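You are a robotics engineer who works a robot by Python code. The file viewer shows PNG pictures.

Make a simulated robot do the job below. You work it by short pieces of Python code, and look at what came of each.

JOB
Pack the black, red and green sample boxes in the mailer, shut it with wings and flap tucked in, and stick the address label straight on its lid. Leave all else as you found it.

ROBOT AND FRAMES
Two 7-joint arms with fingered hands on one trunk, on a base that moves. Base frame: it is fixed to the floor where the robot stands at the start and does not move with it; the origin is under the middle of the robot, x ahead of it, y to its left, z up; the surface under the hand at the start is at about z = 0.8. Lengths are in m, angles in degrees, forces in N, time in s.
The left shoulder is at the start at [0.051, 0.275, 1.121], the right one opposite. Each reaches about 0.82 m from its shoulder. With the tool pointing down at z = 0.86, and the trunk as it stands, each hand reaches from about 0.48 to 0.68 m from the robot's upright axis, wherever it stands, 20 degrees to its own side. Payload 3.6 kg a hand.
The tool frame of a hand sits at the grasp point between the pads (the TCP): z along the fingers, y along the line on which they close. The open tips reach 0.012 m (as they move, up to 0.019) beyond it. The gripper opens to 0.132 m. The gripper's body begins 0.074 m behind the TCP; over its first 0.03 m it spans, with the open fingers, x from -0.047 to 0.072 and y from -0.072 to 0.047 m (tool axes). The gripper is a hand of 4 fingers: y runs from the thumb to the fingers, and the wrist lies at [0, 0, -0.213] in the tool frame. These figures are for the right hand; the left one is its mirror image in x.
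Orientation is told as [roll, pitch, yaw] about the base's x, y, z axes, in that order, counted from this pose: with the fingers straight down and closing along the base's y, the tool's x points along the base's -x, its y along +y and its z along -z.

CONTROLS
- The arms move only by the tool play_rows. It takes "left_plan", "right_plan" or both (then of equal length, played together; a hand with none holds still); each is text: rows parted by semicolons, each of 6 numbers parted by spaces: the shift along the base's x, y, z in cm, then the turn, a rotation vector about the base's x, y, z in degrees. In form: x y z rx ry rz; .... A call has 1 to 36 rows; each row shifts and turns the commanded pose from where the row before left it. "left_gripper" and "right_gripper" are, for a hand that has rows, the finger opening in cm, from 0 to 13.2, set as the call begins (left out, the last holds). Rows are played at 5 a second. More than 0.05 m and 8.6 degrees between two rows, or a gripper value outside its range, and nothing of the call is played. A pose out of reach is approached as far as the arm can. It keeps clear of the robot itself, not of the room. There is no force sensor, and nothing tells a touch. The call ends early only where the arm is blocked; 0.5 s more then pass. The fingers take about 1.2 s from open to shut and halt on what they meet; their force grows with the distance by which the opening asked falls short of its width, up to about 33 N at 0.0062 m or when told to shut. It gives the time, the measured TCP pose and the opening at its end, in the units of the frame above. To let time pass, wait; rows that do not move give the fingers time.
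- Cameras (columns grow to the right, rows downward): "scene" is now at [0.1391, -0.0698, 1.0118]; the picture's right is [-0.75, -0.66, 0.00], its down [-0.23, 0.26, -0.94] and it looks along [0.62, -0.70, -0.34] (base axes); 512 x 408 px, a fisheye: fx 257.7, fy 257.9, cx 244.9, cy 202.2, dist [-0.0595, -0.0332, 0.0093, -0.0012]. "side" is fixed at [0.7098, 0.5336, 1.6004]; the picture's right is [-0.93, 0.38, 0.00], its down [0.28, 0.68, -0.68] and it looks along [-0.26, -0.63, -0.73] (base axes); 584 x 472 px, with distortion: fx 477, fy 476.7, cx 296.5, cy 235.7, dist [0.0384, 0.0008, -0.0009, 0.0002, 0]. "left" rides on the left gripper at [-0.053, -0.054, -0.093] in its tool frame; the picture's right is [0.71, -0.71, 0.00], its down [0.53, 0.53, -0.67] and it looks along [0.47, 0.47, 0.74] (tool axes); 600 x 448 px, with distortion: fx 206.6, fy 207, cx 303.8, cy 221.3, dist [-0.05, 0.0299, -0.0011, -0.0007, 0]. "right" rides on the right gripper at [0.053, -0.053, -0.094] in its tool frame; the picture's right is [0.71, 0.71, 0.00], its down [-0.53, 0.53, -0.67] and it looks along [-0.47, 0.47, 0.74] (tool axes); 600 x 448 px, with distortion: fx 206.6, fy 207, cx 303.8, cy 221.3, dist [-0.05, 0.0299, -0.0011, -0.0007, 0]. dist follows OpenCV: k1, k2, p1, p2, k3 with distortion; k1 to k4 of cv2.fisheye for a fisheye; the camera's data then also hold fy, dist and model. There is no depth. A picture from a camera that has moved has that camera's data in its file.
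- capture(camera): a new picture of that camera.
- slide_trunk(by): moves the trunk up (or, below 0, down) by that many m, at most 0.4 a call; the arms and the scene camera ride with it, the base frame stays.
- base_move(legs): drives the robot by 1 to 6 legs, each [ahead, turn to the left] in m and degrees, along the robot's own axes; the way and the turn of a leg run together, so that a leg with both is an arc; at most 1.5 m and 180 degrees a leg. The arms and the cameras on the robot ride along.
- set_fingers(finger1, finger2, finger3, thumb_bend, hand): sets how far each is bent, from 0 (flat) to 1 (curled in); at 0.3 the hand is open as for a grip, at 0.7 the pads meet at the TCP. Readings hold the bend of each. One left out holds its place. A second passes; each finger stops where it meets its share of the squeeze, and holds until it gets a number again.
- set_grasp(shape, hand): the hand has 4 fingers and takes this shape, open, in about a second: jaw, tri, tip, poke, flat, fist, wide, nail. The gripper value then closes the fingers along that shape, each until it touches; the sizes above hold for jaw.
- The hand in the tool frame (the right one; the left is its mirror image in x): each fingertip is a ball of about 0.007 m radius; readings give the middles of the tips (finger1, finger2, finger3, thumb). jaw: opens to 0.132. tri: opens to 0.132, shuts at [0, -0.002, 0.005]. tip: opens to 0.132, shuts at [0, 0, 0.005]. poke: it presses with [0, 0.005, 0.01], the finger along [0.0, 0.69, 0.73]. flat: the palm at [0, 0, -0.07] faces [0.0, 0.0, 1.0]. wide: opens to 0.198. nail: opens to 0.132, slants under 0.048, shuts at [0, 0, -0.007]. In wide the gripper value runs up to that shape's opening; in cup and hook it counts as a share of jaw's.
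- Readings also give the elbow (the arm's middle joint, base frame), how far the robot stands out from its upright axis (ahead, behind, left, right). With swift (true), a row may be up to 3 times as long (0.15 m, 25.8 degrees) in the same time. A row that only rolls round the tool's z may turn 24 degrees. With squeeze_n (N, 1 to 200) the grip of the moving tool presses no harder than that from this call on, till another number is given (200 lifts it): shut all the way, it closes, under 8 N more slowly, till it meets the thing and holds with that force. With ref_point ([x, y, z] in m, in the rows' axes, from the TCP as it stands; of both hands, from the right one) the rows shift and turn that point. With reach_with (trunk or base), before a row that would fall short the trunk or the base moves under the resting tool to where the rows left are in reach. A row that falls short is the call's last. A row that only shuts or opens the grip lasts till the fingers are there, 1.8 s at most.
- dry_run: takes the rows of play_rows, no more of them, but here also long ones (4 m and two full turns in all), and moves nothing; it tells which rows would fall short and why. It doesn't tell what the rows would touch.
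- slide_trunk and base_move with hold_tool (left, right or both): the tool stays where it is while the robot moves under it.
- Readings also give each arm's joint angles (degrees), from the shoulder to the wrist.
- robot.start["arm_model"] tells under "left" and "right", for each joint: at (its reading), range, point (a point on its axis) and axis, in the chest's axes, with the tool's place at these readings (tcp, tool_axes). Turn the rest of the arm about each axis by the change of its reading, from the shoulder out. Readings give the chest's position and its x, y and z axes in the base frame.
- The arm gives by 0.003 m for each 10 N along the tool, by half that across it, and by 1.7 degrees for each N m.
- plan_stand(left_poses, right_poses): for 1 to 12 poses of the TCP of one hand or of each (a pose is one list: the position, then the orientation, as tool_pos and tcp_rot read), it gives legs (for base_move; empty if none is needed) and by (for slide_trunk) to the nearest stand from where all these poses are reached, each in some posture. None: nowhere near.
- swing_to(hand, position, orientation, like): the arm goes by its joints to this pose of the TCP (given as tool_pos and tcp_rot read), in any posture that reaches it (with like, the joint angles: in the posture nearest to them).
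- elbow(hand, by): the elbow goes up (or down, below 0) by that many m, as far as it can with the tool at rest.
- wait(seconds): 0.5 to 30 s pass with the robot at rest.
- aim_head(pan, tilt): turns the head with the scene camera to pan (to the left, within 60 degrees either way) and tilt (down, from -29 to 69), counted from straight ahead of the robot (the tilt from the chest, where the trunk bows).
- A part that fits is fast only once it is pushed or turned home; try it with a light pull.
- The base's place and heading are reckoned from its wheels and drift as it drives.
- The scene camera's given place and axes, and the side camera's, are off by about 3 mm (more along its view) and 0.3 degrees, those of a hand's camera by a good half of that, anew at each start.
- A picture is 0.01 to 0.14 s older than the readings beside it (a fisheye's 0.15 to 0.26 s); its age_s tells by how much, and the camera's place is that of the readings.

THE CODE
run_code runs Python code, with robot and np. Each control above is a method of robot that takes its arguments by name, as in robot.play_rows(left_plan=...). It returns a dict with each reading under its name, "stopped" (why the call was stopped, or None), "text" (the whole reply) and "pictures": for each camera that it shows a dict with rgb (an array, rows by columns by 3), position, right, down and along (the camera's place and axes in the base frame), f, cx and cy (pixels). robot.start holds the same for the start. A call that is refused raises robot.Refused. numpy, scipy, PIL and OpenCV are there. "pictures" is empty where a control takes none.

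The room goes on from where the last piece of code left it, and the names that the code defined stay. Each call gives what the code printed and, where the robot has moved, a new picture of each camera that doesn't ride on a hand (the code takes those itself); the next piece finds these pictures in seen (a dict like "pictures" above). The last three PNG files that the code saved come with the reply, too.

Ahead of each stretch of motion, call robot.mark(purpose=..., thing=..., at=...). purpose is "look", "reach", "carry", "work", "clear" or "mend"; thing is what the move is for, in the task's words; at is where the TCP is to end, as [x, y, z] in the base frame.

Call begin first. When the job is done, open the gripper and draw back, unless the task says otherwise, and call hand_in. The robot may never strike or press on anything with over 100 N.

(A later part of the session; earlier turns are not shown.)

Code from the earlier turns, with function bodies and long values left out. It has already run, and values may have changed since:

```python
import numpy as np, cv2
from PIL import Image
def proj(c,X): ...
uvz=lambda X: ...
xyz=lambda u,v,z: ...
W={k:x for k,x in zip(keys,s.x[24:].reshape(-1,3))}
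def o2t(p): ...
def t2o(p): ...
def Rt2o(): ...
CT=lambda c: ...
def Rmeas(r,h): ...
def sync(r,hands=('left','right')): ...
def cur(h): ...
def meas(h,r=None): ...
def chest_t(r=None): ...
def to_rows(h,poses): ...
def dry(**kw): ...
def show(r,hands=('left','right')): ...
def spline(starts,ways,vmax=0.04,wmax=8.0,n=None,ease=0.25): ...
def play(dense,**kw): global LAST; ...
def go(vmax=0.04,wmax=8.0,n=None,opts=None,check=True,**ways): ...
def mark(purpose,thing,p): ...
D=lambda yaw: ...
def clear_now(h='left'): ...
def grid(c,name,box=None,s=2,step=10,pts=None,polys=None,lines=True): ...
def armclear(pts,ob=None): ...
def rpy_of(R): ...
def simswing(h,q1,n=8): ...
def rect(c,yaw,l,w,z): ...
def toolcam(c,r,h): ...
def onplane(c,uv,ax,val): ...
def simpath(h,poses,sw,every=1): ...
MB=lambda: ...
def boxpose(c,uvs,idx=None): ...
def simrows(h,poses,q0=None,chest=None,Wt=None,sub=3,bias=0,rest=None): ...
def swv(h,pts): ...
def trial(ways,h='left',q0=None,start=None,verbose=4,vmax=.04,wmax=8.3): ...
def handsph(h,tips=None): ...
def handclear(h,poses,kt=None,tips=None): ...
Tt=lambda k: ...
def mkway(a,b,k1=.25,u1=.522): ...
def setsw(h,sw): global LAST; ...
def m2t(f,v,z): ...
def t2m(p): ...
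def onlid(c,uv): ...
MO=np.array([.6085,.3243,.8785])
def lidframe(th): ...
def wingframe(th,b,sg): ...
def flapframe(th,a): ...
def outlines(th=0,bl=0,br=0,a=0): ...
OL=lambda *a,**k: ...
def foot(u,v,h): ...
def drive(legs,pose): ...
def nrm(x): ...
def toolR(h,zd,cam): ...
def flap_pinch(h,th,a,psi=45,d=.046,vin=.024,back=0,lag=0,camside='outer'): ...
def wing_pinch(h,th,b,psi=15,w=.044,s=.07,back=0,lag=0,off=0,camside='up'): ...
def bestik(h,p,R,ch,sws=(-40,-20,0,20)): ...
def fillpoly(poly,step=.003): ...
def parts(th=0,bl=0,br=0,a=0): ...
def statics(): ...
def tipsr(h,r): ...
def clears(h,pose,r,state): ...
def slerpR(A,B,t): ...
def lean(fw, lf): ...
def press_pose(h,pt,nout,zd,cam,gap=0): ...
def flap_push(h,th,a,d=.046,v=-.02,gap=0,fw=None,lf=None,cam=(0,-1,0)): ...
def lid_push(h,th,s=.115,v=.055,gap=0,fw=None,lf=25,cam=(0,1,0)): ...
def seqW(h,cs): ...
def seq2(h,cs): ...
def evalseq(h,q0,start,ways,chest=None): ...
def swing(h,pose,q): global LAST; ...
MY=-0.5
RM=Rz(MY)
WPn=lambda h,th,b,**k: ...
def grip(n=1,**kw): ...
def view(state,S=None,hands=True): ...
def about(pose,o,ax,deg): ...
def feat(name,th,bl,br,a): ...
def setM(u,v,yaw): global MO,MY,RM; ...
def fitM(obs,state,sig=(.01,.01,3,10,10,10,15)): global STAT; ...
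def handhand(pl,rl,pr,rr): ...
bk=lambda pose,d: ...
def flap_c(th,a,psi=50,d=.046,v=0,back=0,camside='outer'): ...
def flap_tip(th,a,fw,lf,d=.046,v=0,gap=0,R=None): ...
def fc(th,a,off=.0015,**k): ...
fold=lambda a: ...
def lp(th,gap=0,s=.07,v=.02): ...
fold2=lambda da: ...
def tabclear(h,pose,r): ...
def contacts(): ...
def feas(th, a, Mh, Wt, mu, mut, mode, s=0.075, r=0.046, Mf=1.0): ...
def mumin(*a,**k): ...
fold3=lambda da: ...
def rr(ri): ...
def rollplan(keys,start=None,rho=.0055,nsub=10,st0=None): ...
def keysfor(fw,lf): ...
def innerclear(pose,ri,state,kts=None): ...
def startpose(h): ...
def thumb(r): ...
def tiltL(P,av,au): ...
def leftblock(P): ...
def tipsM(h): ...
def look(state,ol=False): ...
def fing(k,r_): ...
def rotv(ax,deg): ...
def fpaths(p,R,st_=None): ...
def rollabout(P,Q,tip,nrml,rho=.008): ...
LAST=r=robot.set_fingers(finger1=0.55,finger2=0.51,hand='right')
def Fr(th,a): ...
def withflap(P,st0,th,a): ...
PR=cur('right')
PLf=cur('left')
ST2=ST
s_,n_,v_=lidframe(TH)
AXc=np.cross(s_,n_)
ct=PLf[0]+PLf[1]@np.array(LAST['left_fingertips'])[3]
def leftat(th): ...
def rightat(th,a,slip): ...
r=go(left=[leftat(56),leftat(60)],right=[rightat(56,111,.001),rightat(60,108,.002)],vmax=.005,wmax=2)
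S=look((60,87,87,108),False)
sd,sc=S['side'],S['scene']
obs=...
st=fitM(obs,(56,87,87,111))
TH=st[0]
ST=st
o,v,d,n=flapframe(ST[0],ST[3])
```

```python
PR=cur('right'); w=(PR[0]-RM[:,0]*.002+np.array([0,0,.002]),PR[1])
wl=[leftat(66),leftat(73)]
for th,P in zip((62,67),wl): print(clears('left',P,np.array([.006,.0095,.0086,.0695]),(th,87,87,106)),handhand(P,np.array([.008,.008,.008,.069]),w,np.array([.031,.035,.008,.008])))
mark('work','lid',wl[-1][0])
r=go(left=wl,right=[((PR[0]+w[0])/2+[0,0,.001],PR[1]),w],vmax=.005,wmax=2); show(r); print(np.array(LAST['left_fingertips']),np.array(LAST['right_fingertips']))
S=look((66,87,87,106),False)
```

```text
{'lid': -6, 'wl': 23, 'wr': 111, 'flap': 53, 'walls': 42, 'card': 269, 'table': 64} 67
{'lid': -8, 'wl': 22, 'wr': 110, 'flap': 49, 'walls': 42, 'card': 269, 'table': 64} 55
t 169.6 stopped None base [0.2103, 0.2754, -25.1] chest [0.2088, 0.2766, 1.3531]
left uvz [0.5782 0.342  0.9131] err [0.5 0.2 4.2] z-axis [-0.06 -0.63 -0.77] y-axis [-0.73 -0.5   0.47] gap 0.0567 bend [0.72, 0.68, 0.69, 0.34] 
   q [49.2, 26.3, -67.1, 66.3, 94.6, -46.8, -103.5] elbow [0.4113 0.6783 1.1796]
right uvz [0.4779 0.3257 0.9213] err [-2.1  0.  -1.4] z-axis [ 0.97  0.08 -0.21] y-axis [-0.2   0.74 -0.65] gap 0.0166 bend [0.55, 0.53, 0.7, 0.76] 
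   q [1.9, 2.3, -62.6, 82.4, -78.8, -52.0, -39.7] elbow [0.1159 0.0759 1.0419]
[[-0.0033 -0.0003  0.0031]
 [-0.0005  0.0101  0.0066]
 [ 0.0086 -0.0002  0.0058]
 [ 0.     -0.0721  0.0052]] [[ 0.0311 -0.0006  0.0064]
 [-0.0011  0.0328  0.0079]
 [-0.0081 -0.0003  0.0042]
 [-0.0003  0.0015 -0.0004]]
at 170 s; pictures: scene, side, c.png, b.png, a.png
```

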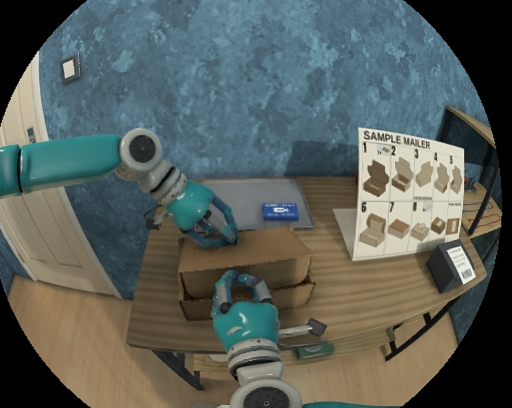

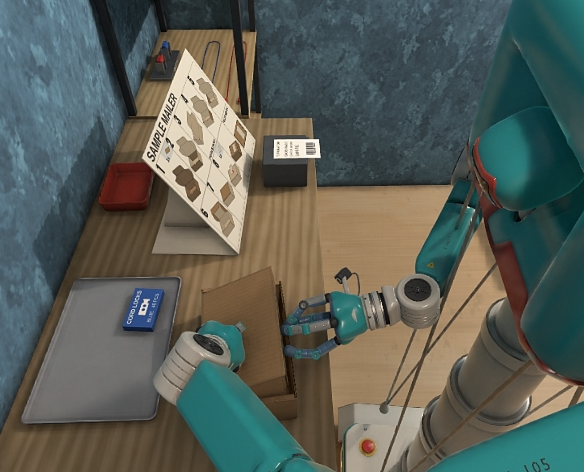

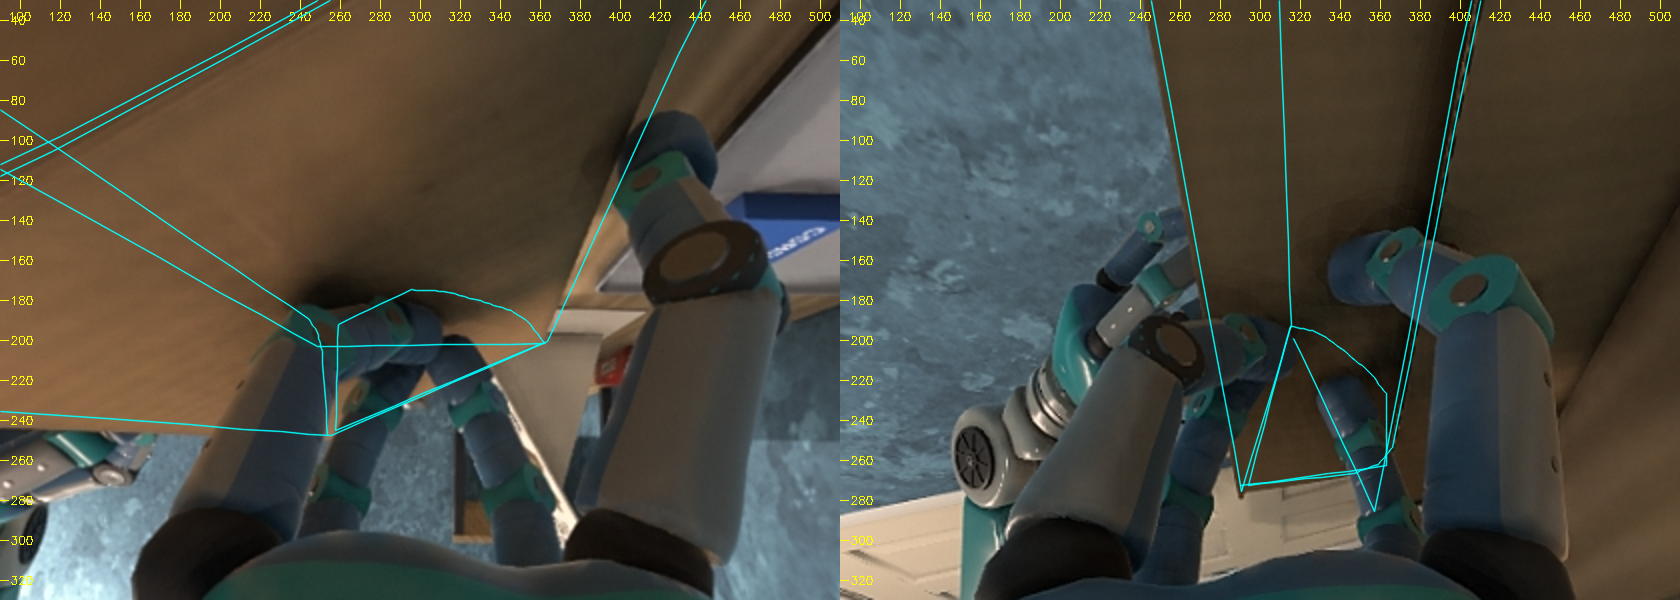

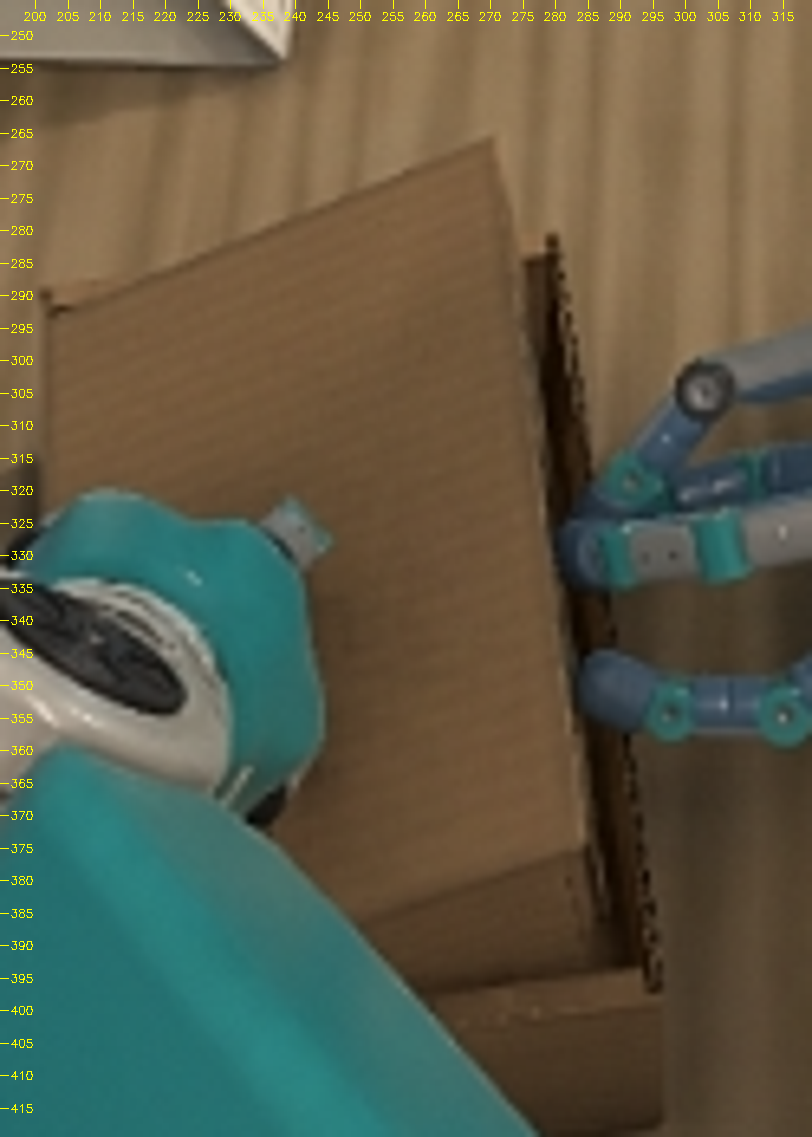

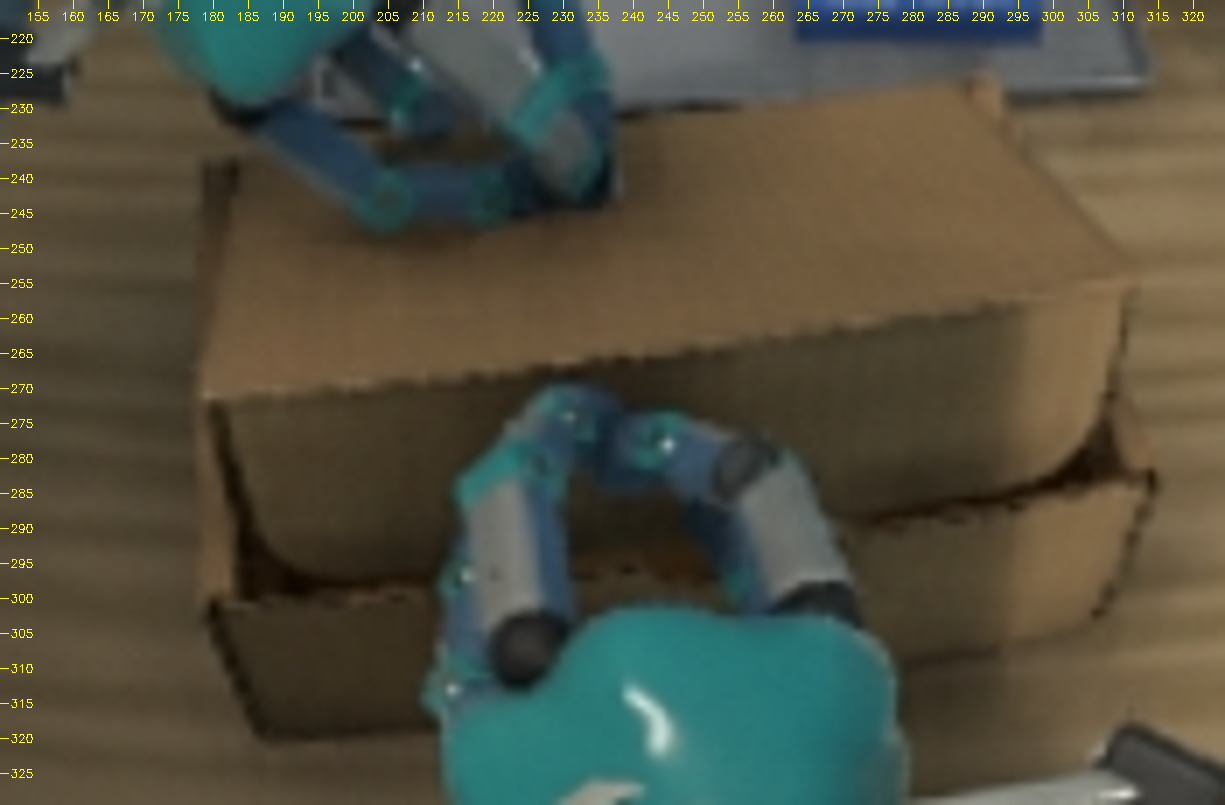

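```python
sd,sc=S['side'],S['scene']
obs=[(sd,'cornerR',(270.7,265.7)),(sd,'cornerL',(284.3,375)),(sd,'crease',(275,300)),(sd,'crease',(280.7,345)),(sd,'flapedge',(277.3,300)),(sd,'flapedge',(286.3,375)),
(sd,'FLt',(296.5,398.7)),(sd,'BRt',(200.7,289)),(sd,'FRt',(280.3,280.7)),(sd,'FLb',(296.5,417.5)),
(sc,'cornerL',(177.8,271.7)),(sc,'cornerR',(312,255)),(sc,'flapedge',(200,297.7)),(sc,'flapedge',(235,293)),(sc,'flapedge',(286,285.8)),(sc,'FLt',(178.3,301)),(sc,'FLb',(187,320.3)),(sc,'FRt',(315,282.7)),(sc,'BRt',(291.7,225))]
st=fitM(obs,(66,87,87,106)); TH=st[0]; ST=st; contacts(); tipsM('left'); tipsM('right')
o,v,d,n=flapframe(ST[0],ST[3]); print((t2m(o+.068*d)*1000).round(1))
```

```text
pose [0.6274 0.3234 5.6915] th,bl,br,a [ 66.7  87.   87.  107.5] res [-0.1  1.4 -0.7  0.5 -0.5 -0.7 -0.2  0.2  0.3 -0.2  0.6 -0.   0.5 -0.3  0.5  0.9  0.6  0.2  0.7 -0.2 -0.5  0.5  0.   0.1  0.3 -0.2  0.2  0.6 -0.3 -0.1 -0.1]
left tips (v,s,n) [[23.7, 57.4, -8.7], [15.3, 64.9, -9.1], [14.2, 52.2, -14.2], [50.8, -8.7, -0.3]]
right tips (v,d,n) [[-4.0, 38.5, -13.8], [42.3, 36.5, -11.1], [22.1, 9.2, -12.2], [18.4, 15.7, -17.6]]
left [[49.3, 23.7, 30.6], [56.0, 15.3, 34.0], [42.3, 14.2, 33.7], [-8.1, 50.8, -3.2]]
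right [[147.6, -4.0, 19.1], [144.7, 42.3, 20.7], [143.0, 22.1, 48.0], [149.1, 18.4, 42.1]]
[136.9   0.  -11.7]
at 170 s; pictures: none, as the robot has not moved
```

```python
def rp(th,gap=0,s=.118,v=-.015,fw=32,lf=-25):
    ss,n,vv=lidframe(th); return press_pose('right',MO+s*ss+v*vv-n*.0015,-n,lean(fw,lf),-RM[:,1],gap)
PR=cur('right'); Pe=rp(TH,.008)
wr=[(PR[0]-RM[:,0]*.016+[0,0,.008],slerpR(PR[1],Pe[1],.1)),(m2t(.160,-.0,.070),slerpR(PR[1],Pe[1],.55)),(m2t(.125,-.012,.080),slerpR(PR[1],Pe[1],.9)),Pe]
d=spline({'right':PR},{'right':wr},.025,8)['right']
for x in d: print(t2m(x[0]).round(3),clears('right',x,.009,ST),handhand(cur('left'),np.array([.004,.01,.008,.072]),x,.009))
q,_=trial(wr,h='right',vmax=.025,verbose=3); trial([rp(80),rp(92)],h='right',q0=q,start=Pe,verbose=2)
print(handhand(cur('left'),np.array([.004,.01,.008,.072]),rp(90),.009))
```

```text
[0.154 0.017 0.047] {'lid': 8, 'wl': 73, 'wr': 101, 'flap': 7, 'walls': 33, 'card': 277, 'table': 94} 59
[0.163 0.016 0.054] {'lid': 16, 'wl': 79, 'wr': 104, 'flap': 16, 'walls': 42, 'card': 281, 'table': 105} 65
[0.162 0.01  0.061] {'lid': 17, 'wl': 84, 'wr': 98, 'flap': 17, 'walls': 48, 'card': 274, 'table': 116} 64
[0.161 0.003 0.067] {'lid': 17, 'wl': 91, 'wr': 91, 'flap': 17, 'walls': 53, 'card': 265, 'table': 127} 63
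[ 0.158 -0.002  0.072] {'lid': 16, 'wl': 96, 'wr': 84, 'flap': 16, 'walls': 57, 'card': 253, 'table': 133} 61
[ 0.142 -0.008  0.078] {'lid': 8, 'wl': 99, 'wr': 75, 'flap': 8, 'walls': 62, 'card': 231, 'table': 139} 49
[ 0.122 -0.012  0.08 ] {'lid': 7, 'wl': 102, 'wr': 59, 'flap': 6, 'walls': 67, 'card': 207, 'table': 140} 34
[ 0.105 -0.014  0.073] {'lid': 6, 'wl': 103, 'wr': 47, 'flap': 6, 'walls': 67, 'card': 187, 'table': 133} 25
[ 0.099 -0.015  0.069] {'lid': 5, 'wl': 103, 'wr': 43, 'flap': 6, 'walls': 66, 'card': 180, 'table': 130} 22
rows 9 min clear 0.275 at 8, max err 0.000, joint margin 26 end [ 26.  17. -49.  98.  24. -63. -93.] -53
    [0.473 0.325 0.926] [  1.   3. -62.  85. -76. -51. -42.] -86 c0.391
    [0.467 0.311 0.945] [  4.  11. -58. 106. -31. -54. -75.] -77 c0.380
    [0.508 0.299 0.958] [ 21.  17. -50. 106.  15. -65. -89.] -56 c0.308
rows 4 min clear 0.265 at 3, max err 0.000, joint margin 40 end [ 21.  17. -52.  93.  20. -54. -94.] -54
    [0.526 0.298 0.939] [ 25.  17. -49.  98.  23. -62. -93.] -53 c0.275
    [0.513 0.297 0.901] [ 21.  17. -51.  94.  21. -56. -94.] -54 c0.268
34
at 170 s; pictures: none, as the robot has not moved
```

```python
def rp(th,gap=0,s=.118,v=-.024,fw=32,lf=-25):
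    ss,n,vv=lidframe(th); return press_pose('right',MO+s*ss+v*vv-n*.0015,-n,lean(fw,lf),-RM[:,1],gap)
Pe=rp(TH,.009)
wr=[(PR[0]-RM[:,0]*.017+[0,0,.007],slerpR(PR[1],Pe[1],.1)),(m2t(.162,-.003,.074),slerpR(PR[1],Pe[1],.55)),(m2t(.127,-.019,.086),slerpR(PR[1],Pe[1],.9)),Pe]
mark('reach','lid',Pe[0])
r=go(right=wr,vmax=.022,wmax=7,opts=dict(right_gripper=0.3,squeeze_n=20)); show(r); print(np.array(LAST['left_fingertips']),np.array(LAST['right_fingertips']))
S=look((66,87,87,103),False)
```

```text
t 172.4 stopped None base [0.2103, 0.2754, -25.1] chest [0.2097, 0.2756, 1.351]
left uvz [0.5776 0.3413 0.9119] err [-0.1 -0.6  3. ] z-axis [-0.06 -0.63 -0.77] y-axis [-0.73 -0.5   0.47] gap 0.055 bend [0.72, 0.67, 0.69, 0.34] 
   q [49.1, 26.4, -67.2, 66.5, 94.6, -46.7, -103.3] elbow [0.4126 0.6799 1.1795]
right uvz [0.5312 0.2904 0.9492] err [-0.8  0.5  0.5] z-axis [ 0.46  0.42 -0.78] y-axis [-0.8   0.58 -0.16] gap 0.0034 bend [0.68, 0.68, 0.68, 0.69] 
   q [24.8, 17.9, -47.6, 100.0, 24.4, -63.2, -94.4] elbow [ 0.2437 -0.0143  1.0849]
[[-0.0039  0.0004  0.003 ]
 [-0.0005  0.0101  0.0066]
 [ 0.0086 -0.0002  0.0058]
 [-0.0004 -0.0699  0.0053]] [[ 0.0089  0.0003  0.0045]
 [ 0.0005  0.0098  0.0061]
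 [-0.009   0.      0.0059]
 [-0.0005 -0.0086  0.0043]]
at 172 s; pictures: scene, side, c.png, b.png, a.png
```

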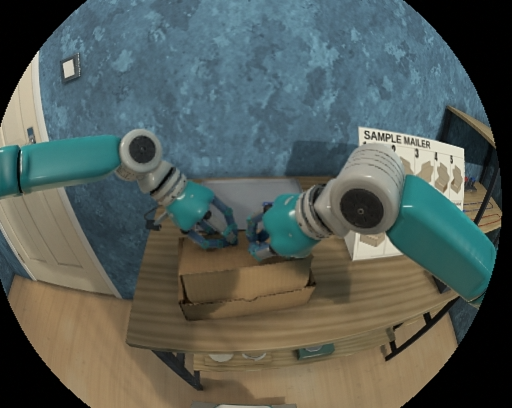

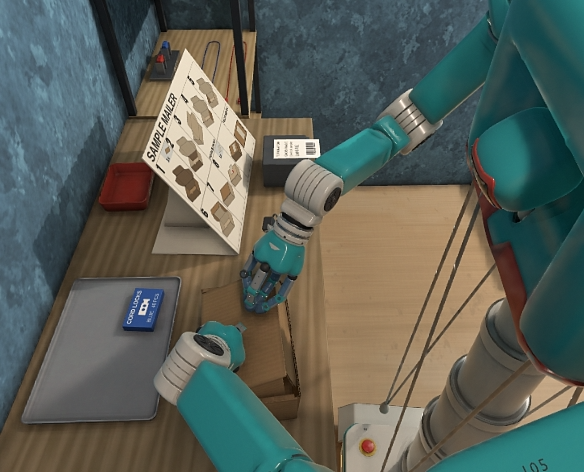

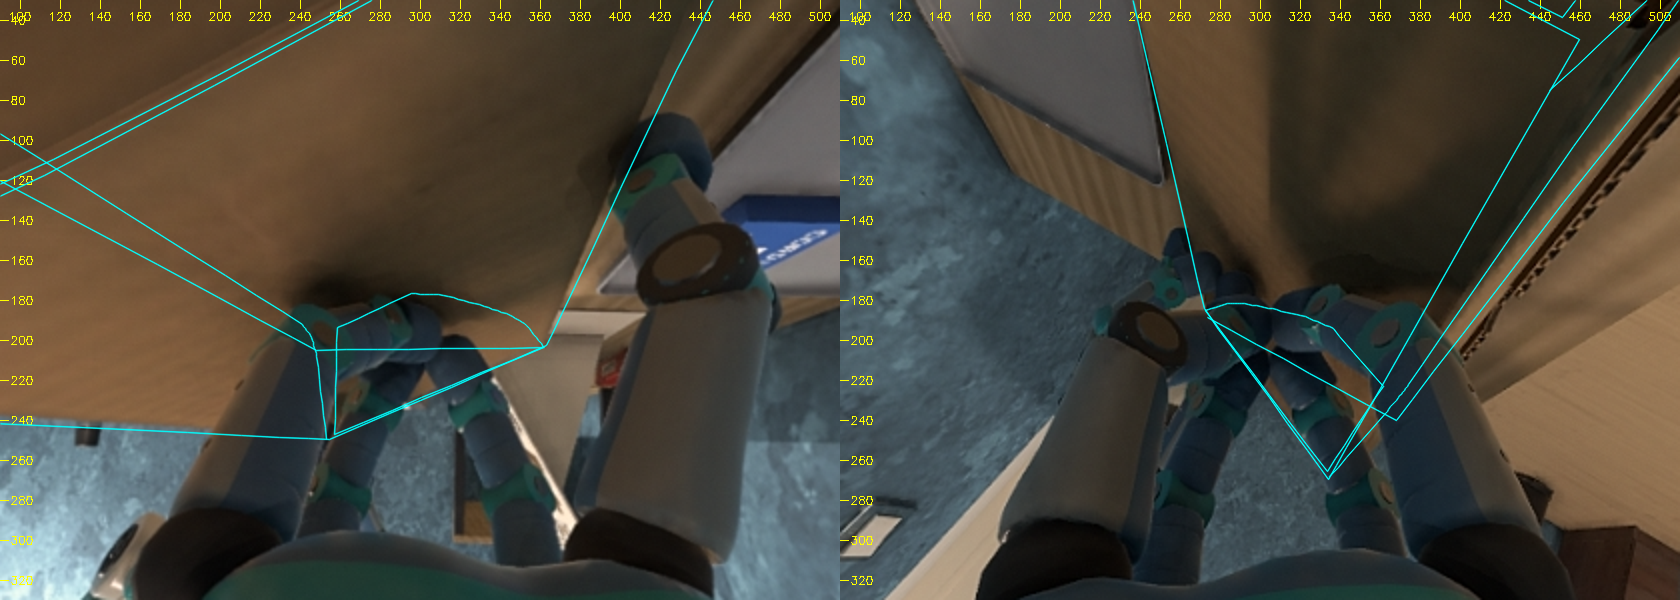

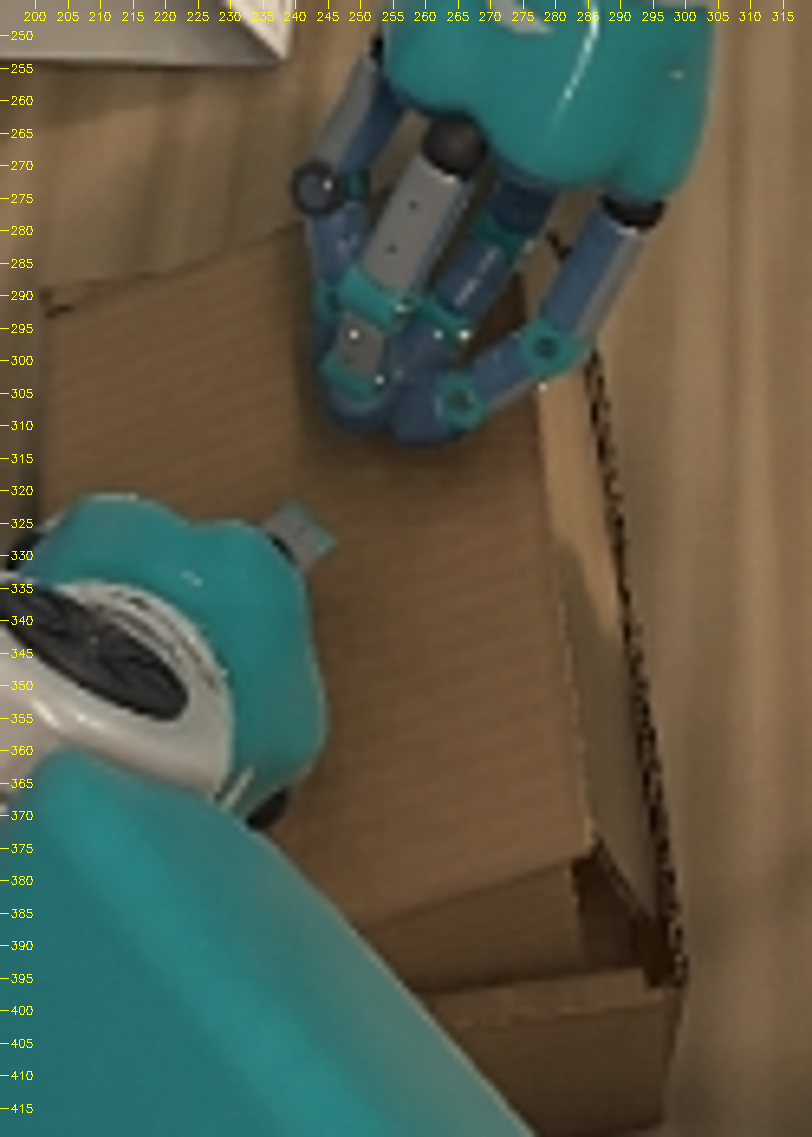

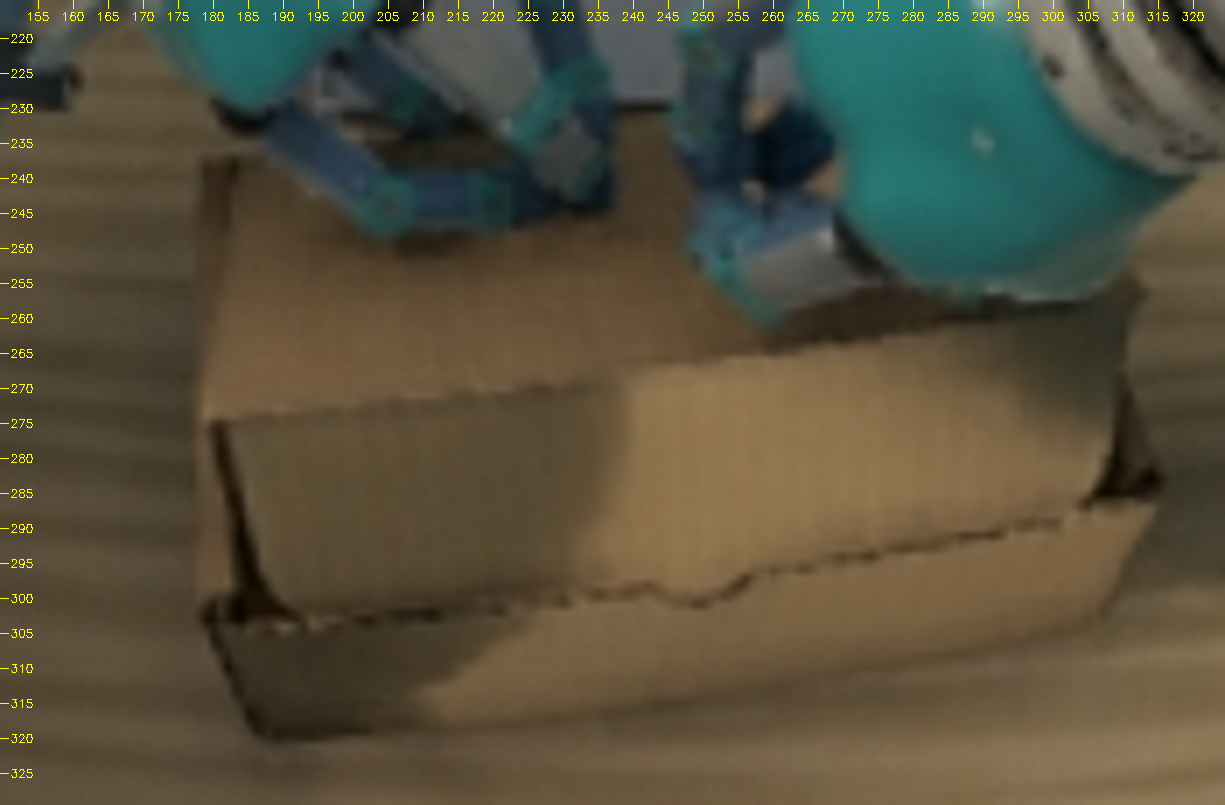

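```python
wr=[rp(70),rp(77),rp(84),rp(91.5)]
mark('work','lid',wr[-1][0])
r=go(right=wr,vmax=.007,wmax=7); show(r); print(np.array(LAST['right_fingertips'])); tipsM('right')
S=look((90,87,87,90),False)
```

```text
t 175.1 stopped None base [0.2103, 0.2754, -25.1] chest [0.2098, 0.2753, 1.3512]
left uvz [0.5774 0.3407 0.9084] err [-0.4 -1.1 -0.5] z-axis [-0.06 -0.63 -0.77] y-axis [-0.73 -0.5   0.47] gap 0.0543 bend [0.69, 0.68, 0.69, 0.36] 
   q [48.9, 26.1, -67.2, 66.2, 94.5, -46.4, -103.7] elbow [0.4094 0.6769 1.1767]
right uvz [0.5126 0.2899 0.8935] err [0.7 2.1 1.2] z-axis [ 0.45  0.42 -0.79] y-axis [-0.8   0.58 -0.15] gap 0.0032 bend [0.7, 0.68, 0.68, 0.69] 
   q [19.9, 17.3, -50.3, 94.6, 20.7, -55.0, -95.7] elbow [ 0.215  -0.0113  1.071 ]
[[ 0.0077  0.0001  0.0052]
 [ 0.0005  0.0098  0.0061]
 [-0.009   0.      0.0059]
 [ 0.0009 -0.0092  0.0039]]
right [[118.6, -25.1, 6.3], [122.0, -13.6, 8.4], [110.5, -13.9, 15.8], [109.2, -27.2, 12.8]]
at 175 s; pictures: scene, side, c.png, b.png, a.png
```

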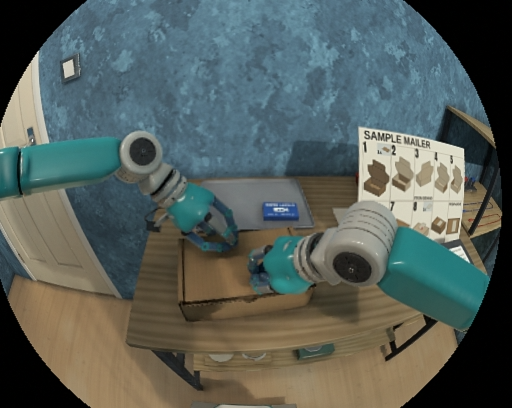

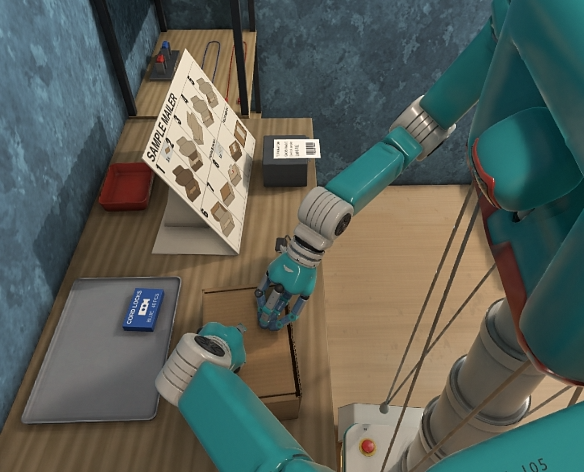

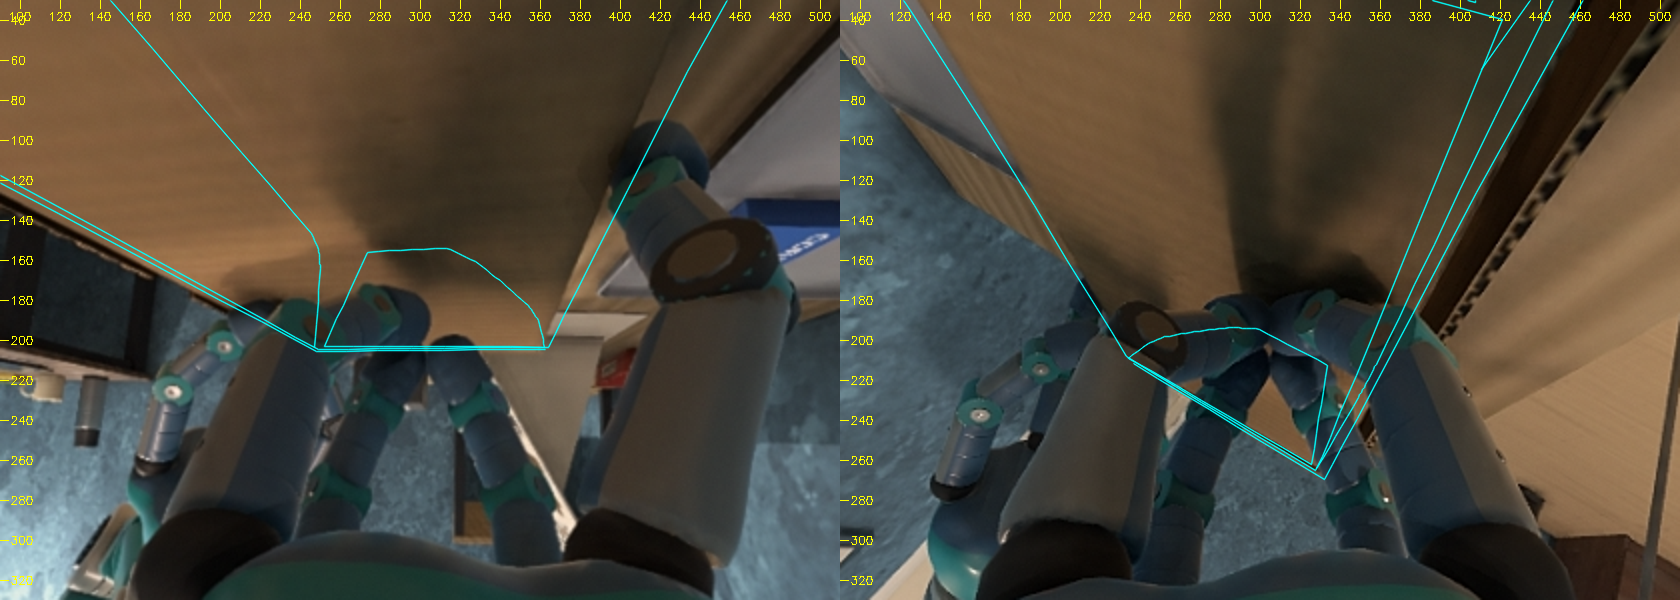

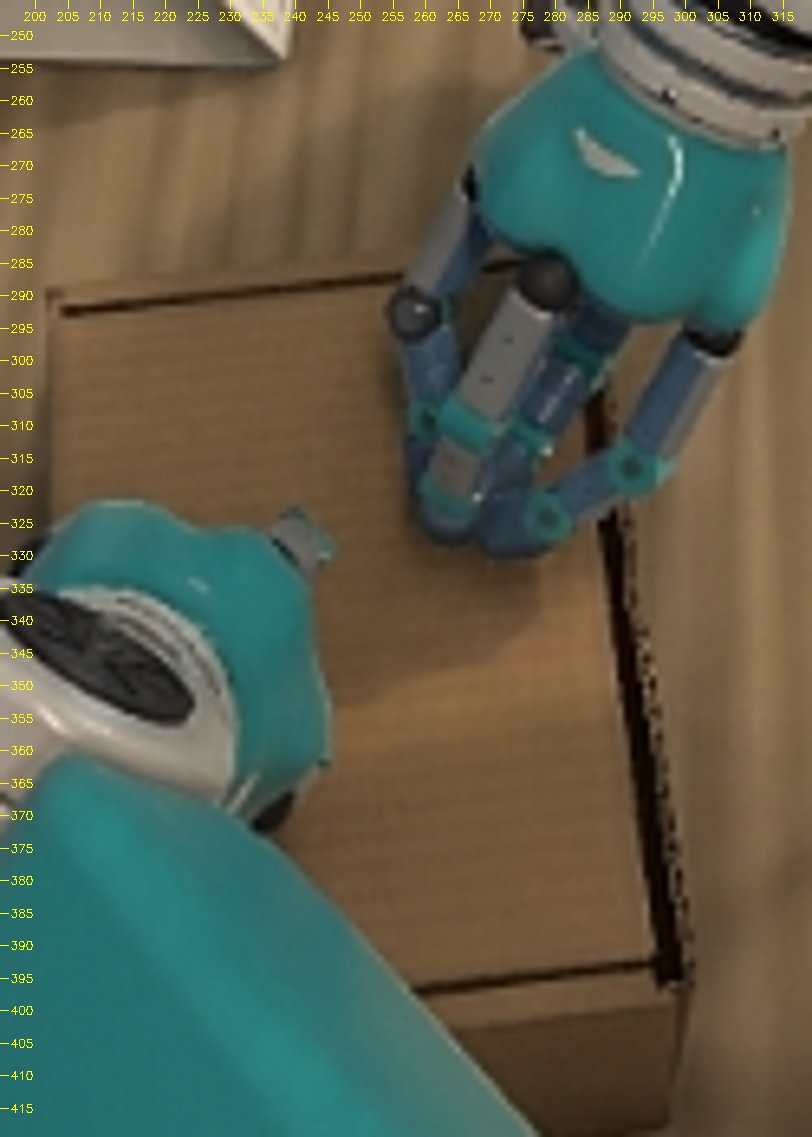

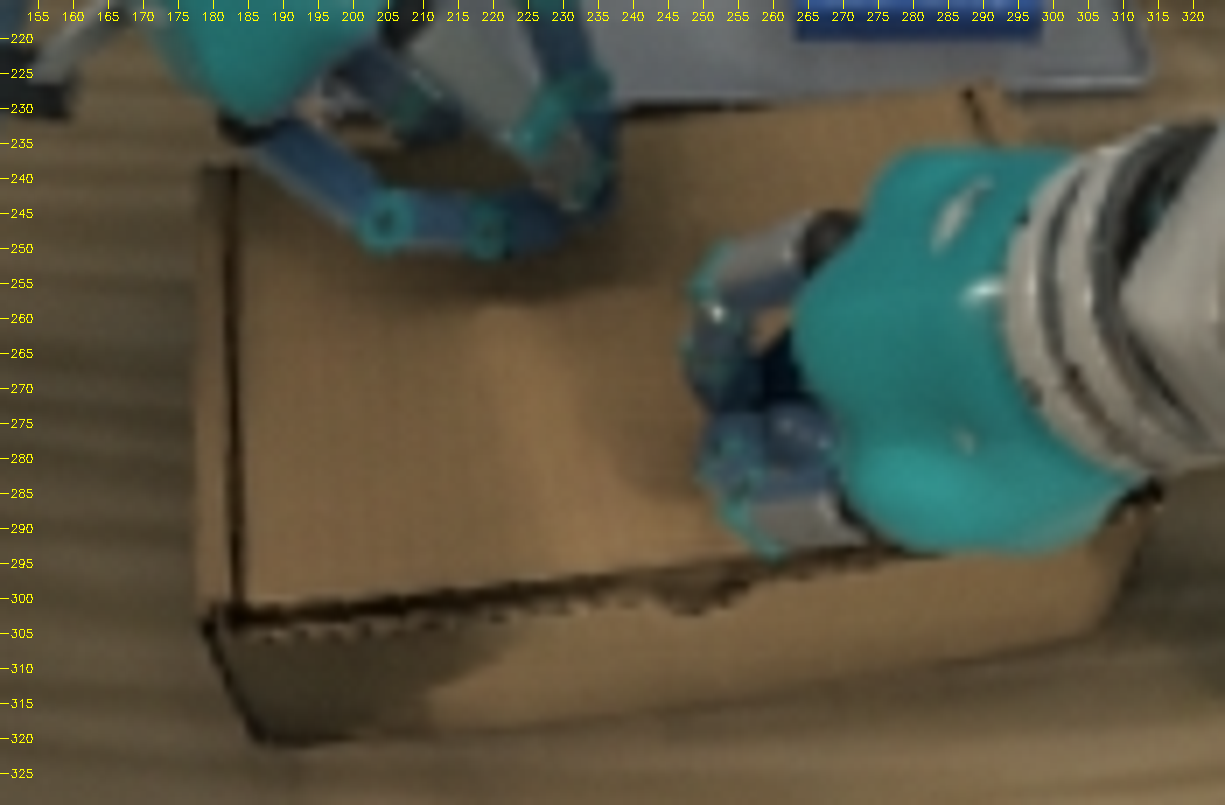

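```python
grid(CT(S['side']),'b.png',(250,120,335,200),12,step=5,lines=False)
print({k:uvz(v).round(4) for k,v in W.items() if k[0] in 'LD'})
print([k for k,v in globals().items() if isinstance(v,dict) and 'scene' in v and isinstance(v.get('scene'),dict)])
```

```text
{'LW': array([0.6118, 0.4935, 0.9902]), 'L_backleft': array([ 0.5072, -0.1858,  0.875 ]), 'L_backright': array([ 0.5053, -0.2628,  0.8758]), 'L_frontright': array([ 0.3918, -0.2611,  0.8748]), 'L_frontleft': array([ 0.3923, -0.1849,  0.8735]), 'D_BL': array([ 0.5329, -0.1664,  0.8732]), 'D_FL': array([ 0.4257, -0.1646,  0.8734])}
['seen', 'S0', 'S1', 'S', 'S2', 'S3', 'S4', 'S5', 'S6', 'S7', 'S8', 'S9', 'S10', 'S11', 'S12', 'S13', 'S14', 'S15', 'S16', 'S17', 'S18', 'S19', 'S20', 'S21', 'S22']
at 175 s; pictures: b.png
```

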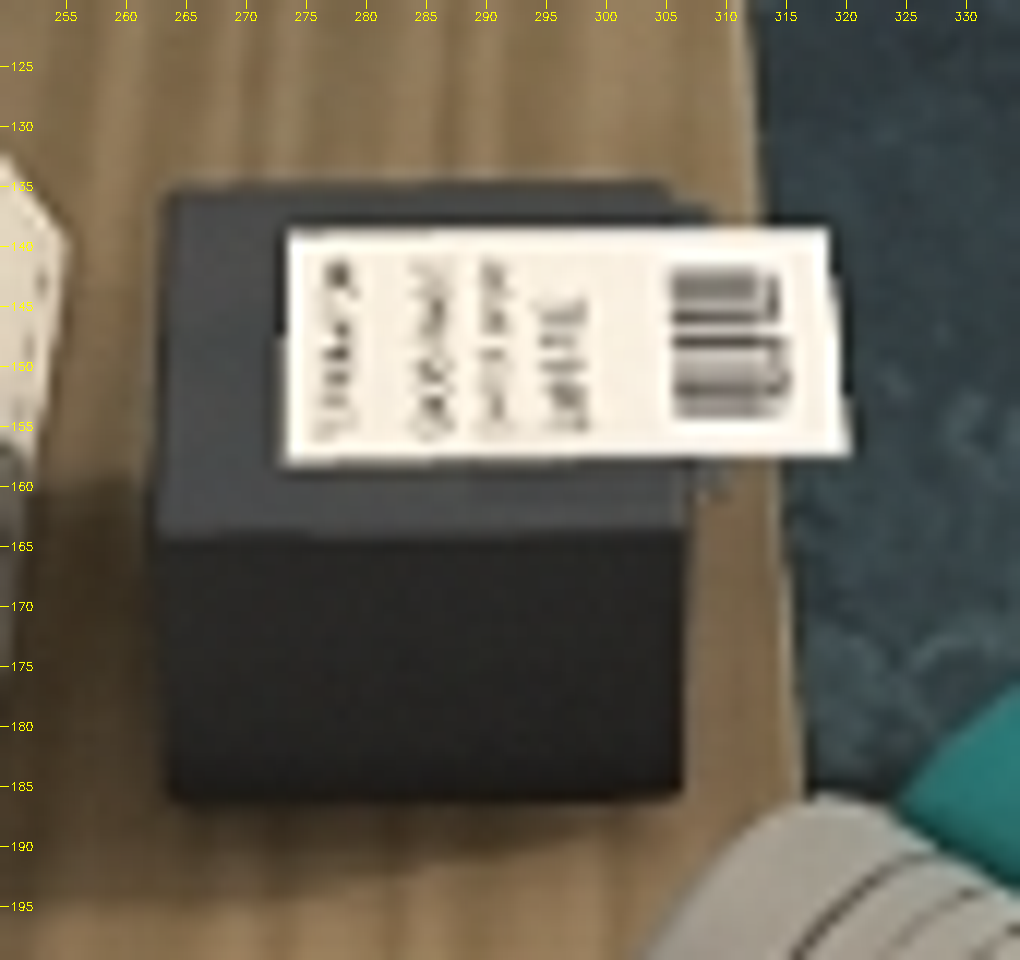

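```python
best=[]
card=xyz(np.array([.62,-.22,.87])) ; lab=xyz(np.array([.41,-.223,.874]))
for k in ['S%d'%i for i in range(23)]:
    for cn,c in globals()[k].items():
        if not isinstance(c,dict) or 'position' not in c: continue
        for nm,X in (('card',card),('lab',lab)):
            dv=X-c['position']; D_=np.linalg.norm(dv)
            if dv@c['along']/D_>.6:
                q=proj(c,X[None])[0]
                if 20<q[0]<c['rgb'].shape[1]-20 and 20<q[1]<c['rgb'].shape[0]-20: best.append((nm,round(c['f']/D_),k,cn,q.round().tolist()))
for nm in ('card','lab'): print(sorted([b for b in best if b[0]==nm],reverse=True)[:8])
ims=[]
for nm in ('card','lab'):
    row=[]
    for b in sorted([b for b in best if b[0]==nm and b[3]!='side'],reverse=True)[:3]:
        c=globals()[b[2]][b[3]]; u,v_=map(int,b[4]); h=90 if nm=='card' else 55
        row.append(np.array(Image.fromarray(np.asarray(c['rgb']).astype(np.uint8)).crop((u-h,v_-h,u+h,v_+h)).resize((640,640),Image.BICUBIC)))
    ims.append(np.hstack(row))
Image.fromarray(np.vstack(ims)).save('c.png')
```

```text
Traceback (most recent call last):
  File "code139", line 2, in <module>
    card=xyz(np.array([.62,-.22,.87])) ; lab=xyz(np.array([.41,-.223,.874]))
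TypeError: <lambda>() missing 2 required positional arguments: 'v' and 'z'
at 175 s; pictures: none, as the robot has not moved
```

```python
best=[]
card=xyz(.62,-.22,.87) ; lab=xyz(.41,-.223,.874)
for k in ['S%d'%i for i in range(23)]:
    for cn,c in globals()[k].items():
        if not isinstance(c,dict) or 'position' not in c: continue
        for nm,X in (('card',card),('lab',lab)):
            dv=X-c['position']; D_=np.linalg.norm(dv)
            if dv@c['along']/D_>.6:
                q=proj(c,X[None])[0]
                if 20<q[0]<c['rgb'].shape[1]-20 and 20<q[1]<c['rgb'].shape[0]-20: best.append((nm,round(c['f']/D_),k,cn,q.round().tolist()))
for nm in ('card','lab'): print(sorted([b for b in best if b[0]==nm and b[3]!='side'],reverse=True)[:8])
ims=[]
for nm in ('card','lab'):
    row=[]
    for b in sorted([b for b in best if b[0]==nm and b[3]!='side'],reverse=True)[:3]:
        c=globals()[b[2]][b[3]]; u,v_=map(int,b[4]); h=80 if nm=='card' else 55
        row.append(np.array(Image.fromarray(np.asarray(c['rgb']).astype(np.uint8)).crop((u-h,v_-h,u+h,v_+h)).resize((640,640),Image.BICUBIC)))
    ims.append(np.hstack(row))
Image.fromarray(np.vstack(ims)).save('c.png')
```

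```text
[('card', 575, 'S1', 'right', [178.0, 211.0]), ('card', 571, 'S0', 'right', [178.0, 210.0]), ('card', 489, 'S0', 'scene', [227.0, 182.0]), ('card', 422, 'S9', 'scene', [275.0, 284.0]), ('card', 421, 'S7', 'scene', [275.0, 284.0]), ('card', 421, 'S6', 'scene', [275.0, 284.0]), ('card', 421, 'S5', 'scene', [274.0, 284.0]), ('card', 421, 'S4', 'scene', [274.0, 284.0])]
[('lab', 808, 'S1', 'right', [305.0, 154.0]), ('lab', 801, 'S0', 'right', [304.0, 154.0]), ('lab', 723, 'S0', 'scene', [291.0, 216.0]), ('lab', 480, 'S9', 'scene', [349.0, 325.0]), ('lab', 480, 'S6', 'scene', [349.0, 326.0]), ('lab', 479, 'S7', 'scene', [349.0, 326.0]), ('lab', 479, 'S5', 'scene', [349.0, 326.0]), ('lab', 479, 'S4', 'scene', [349.0, 326.0])]
at 175 s; pictures: c.png
```

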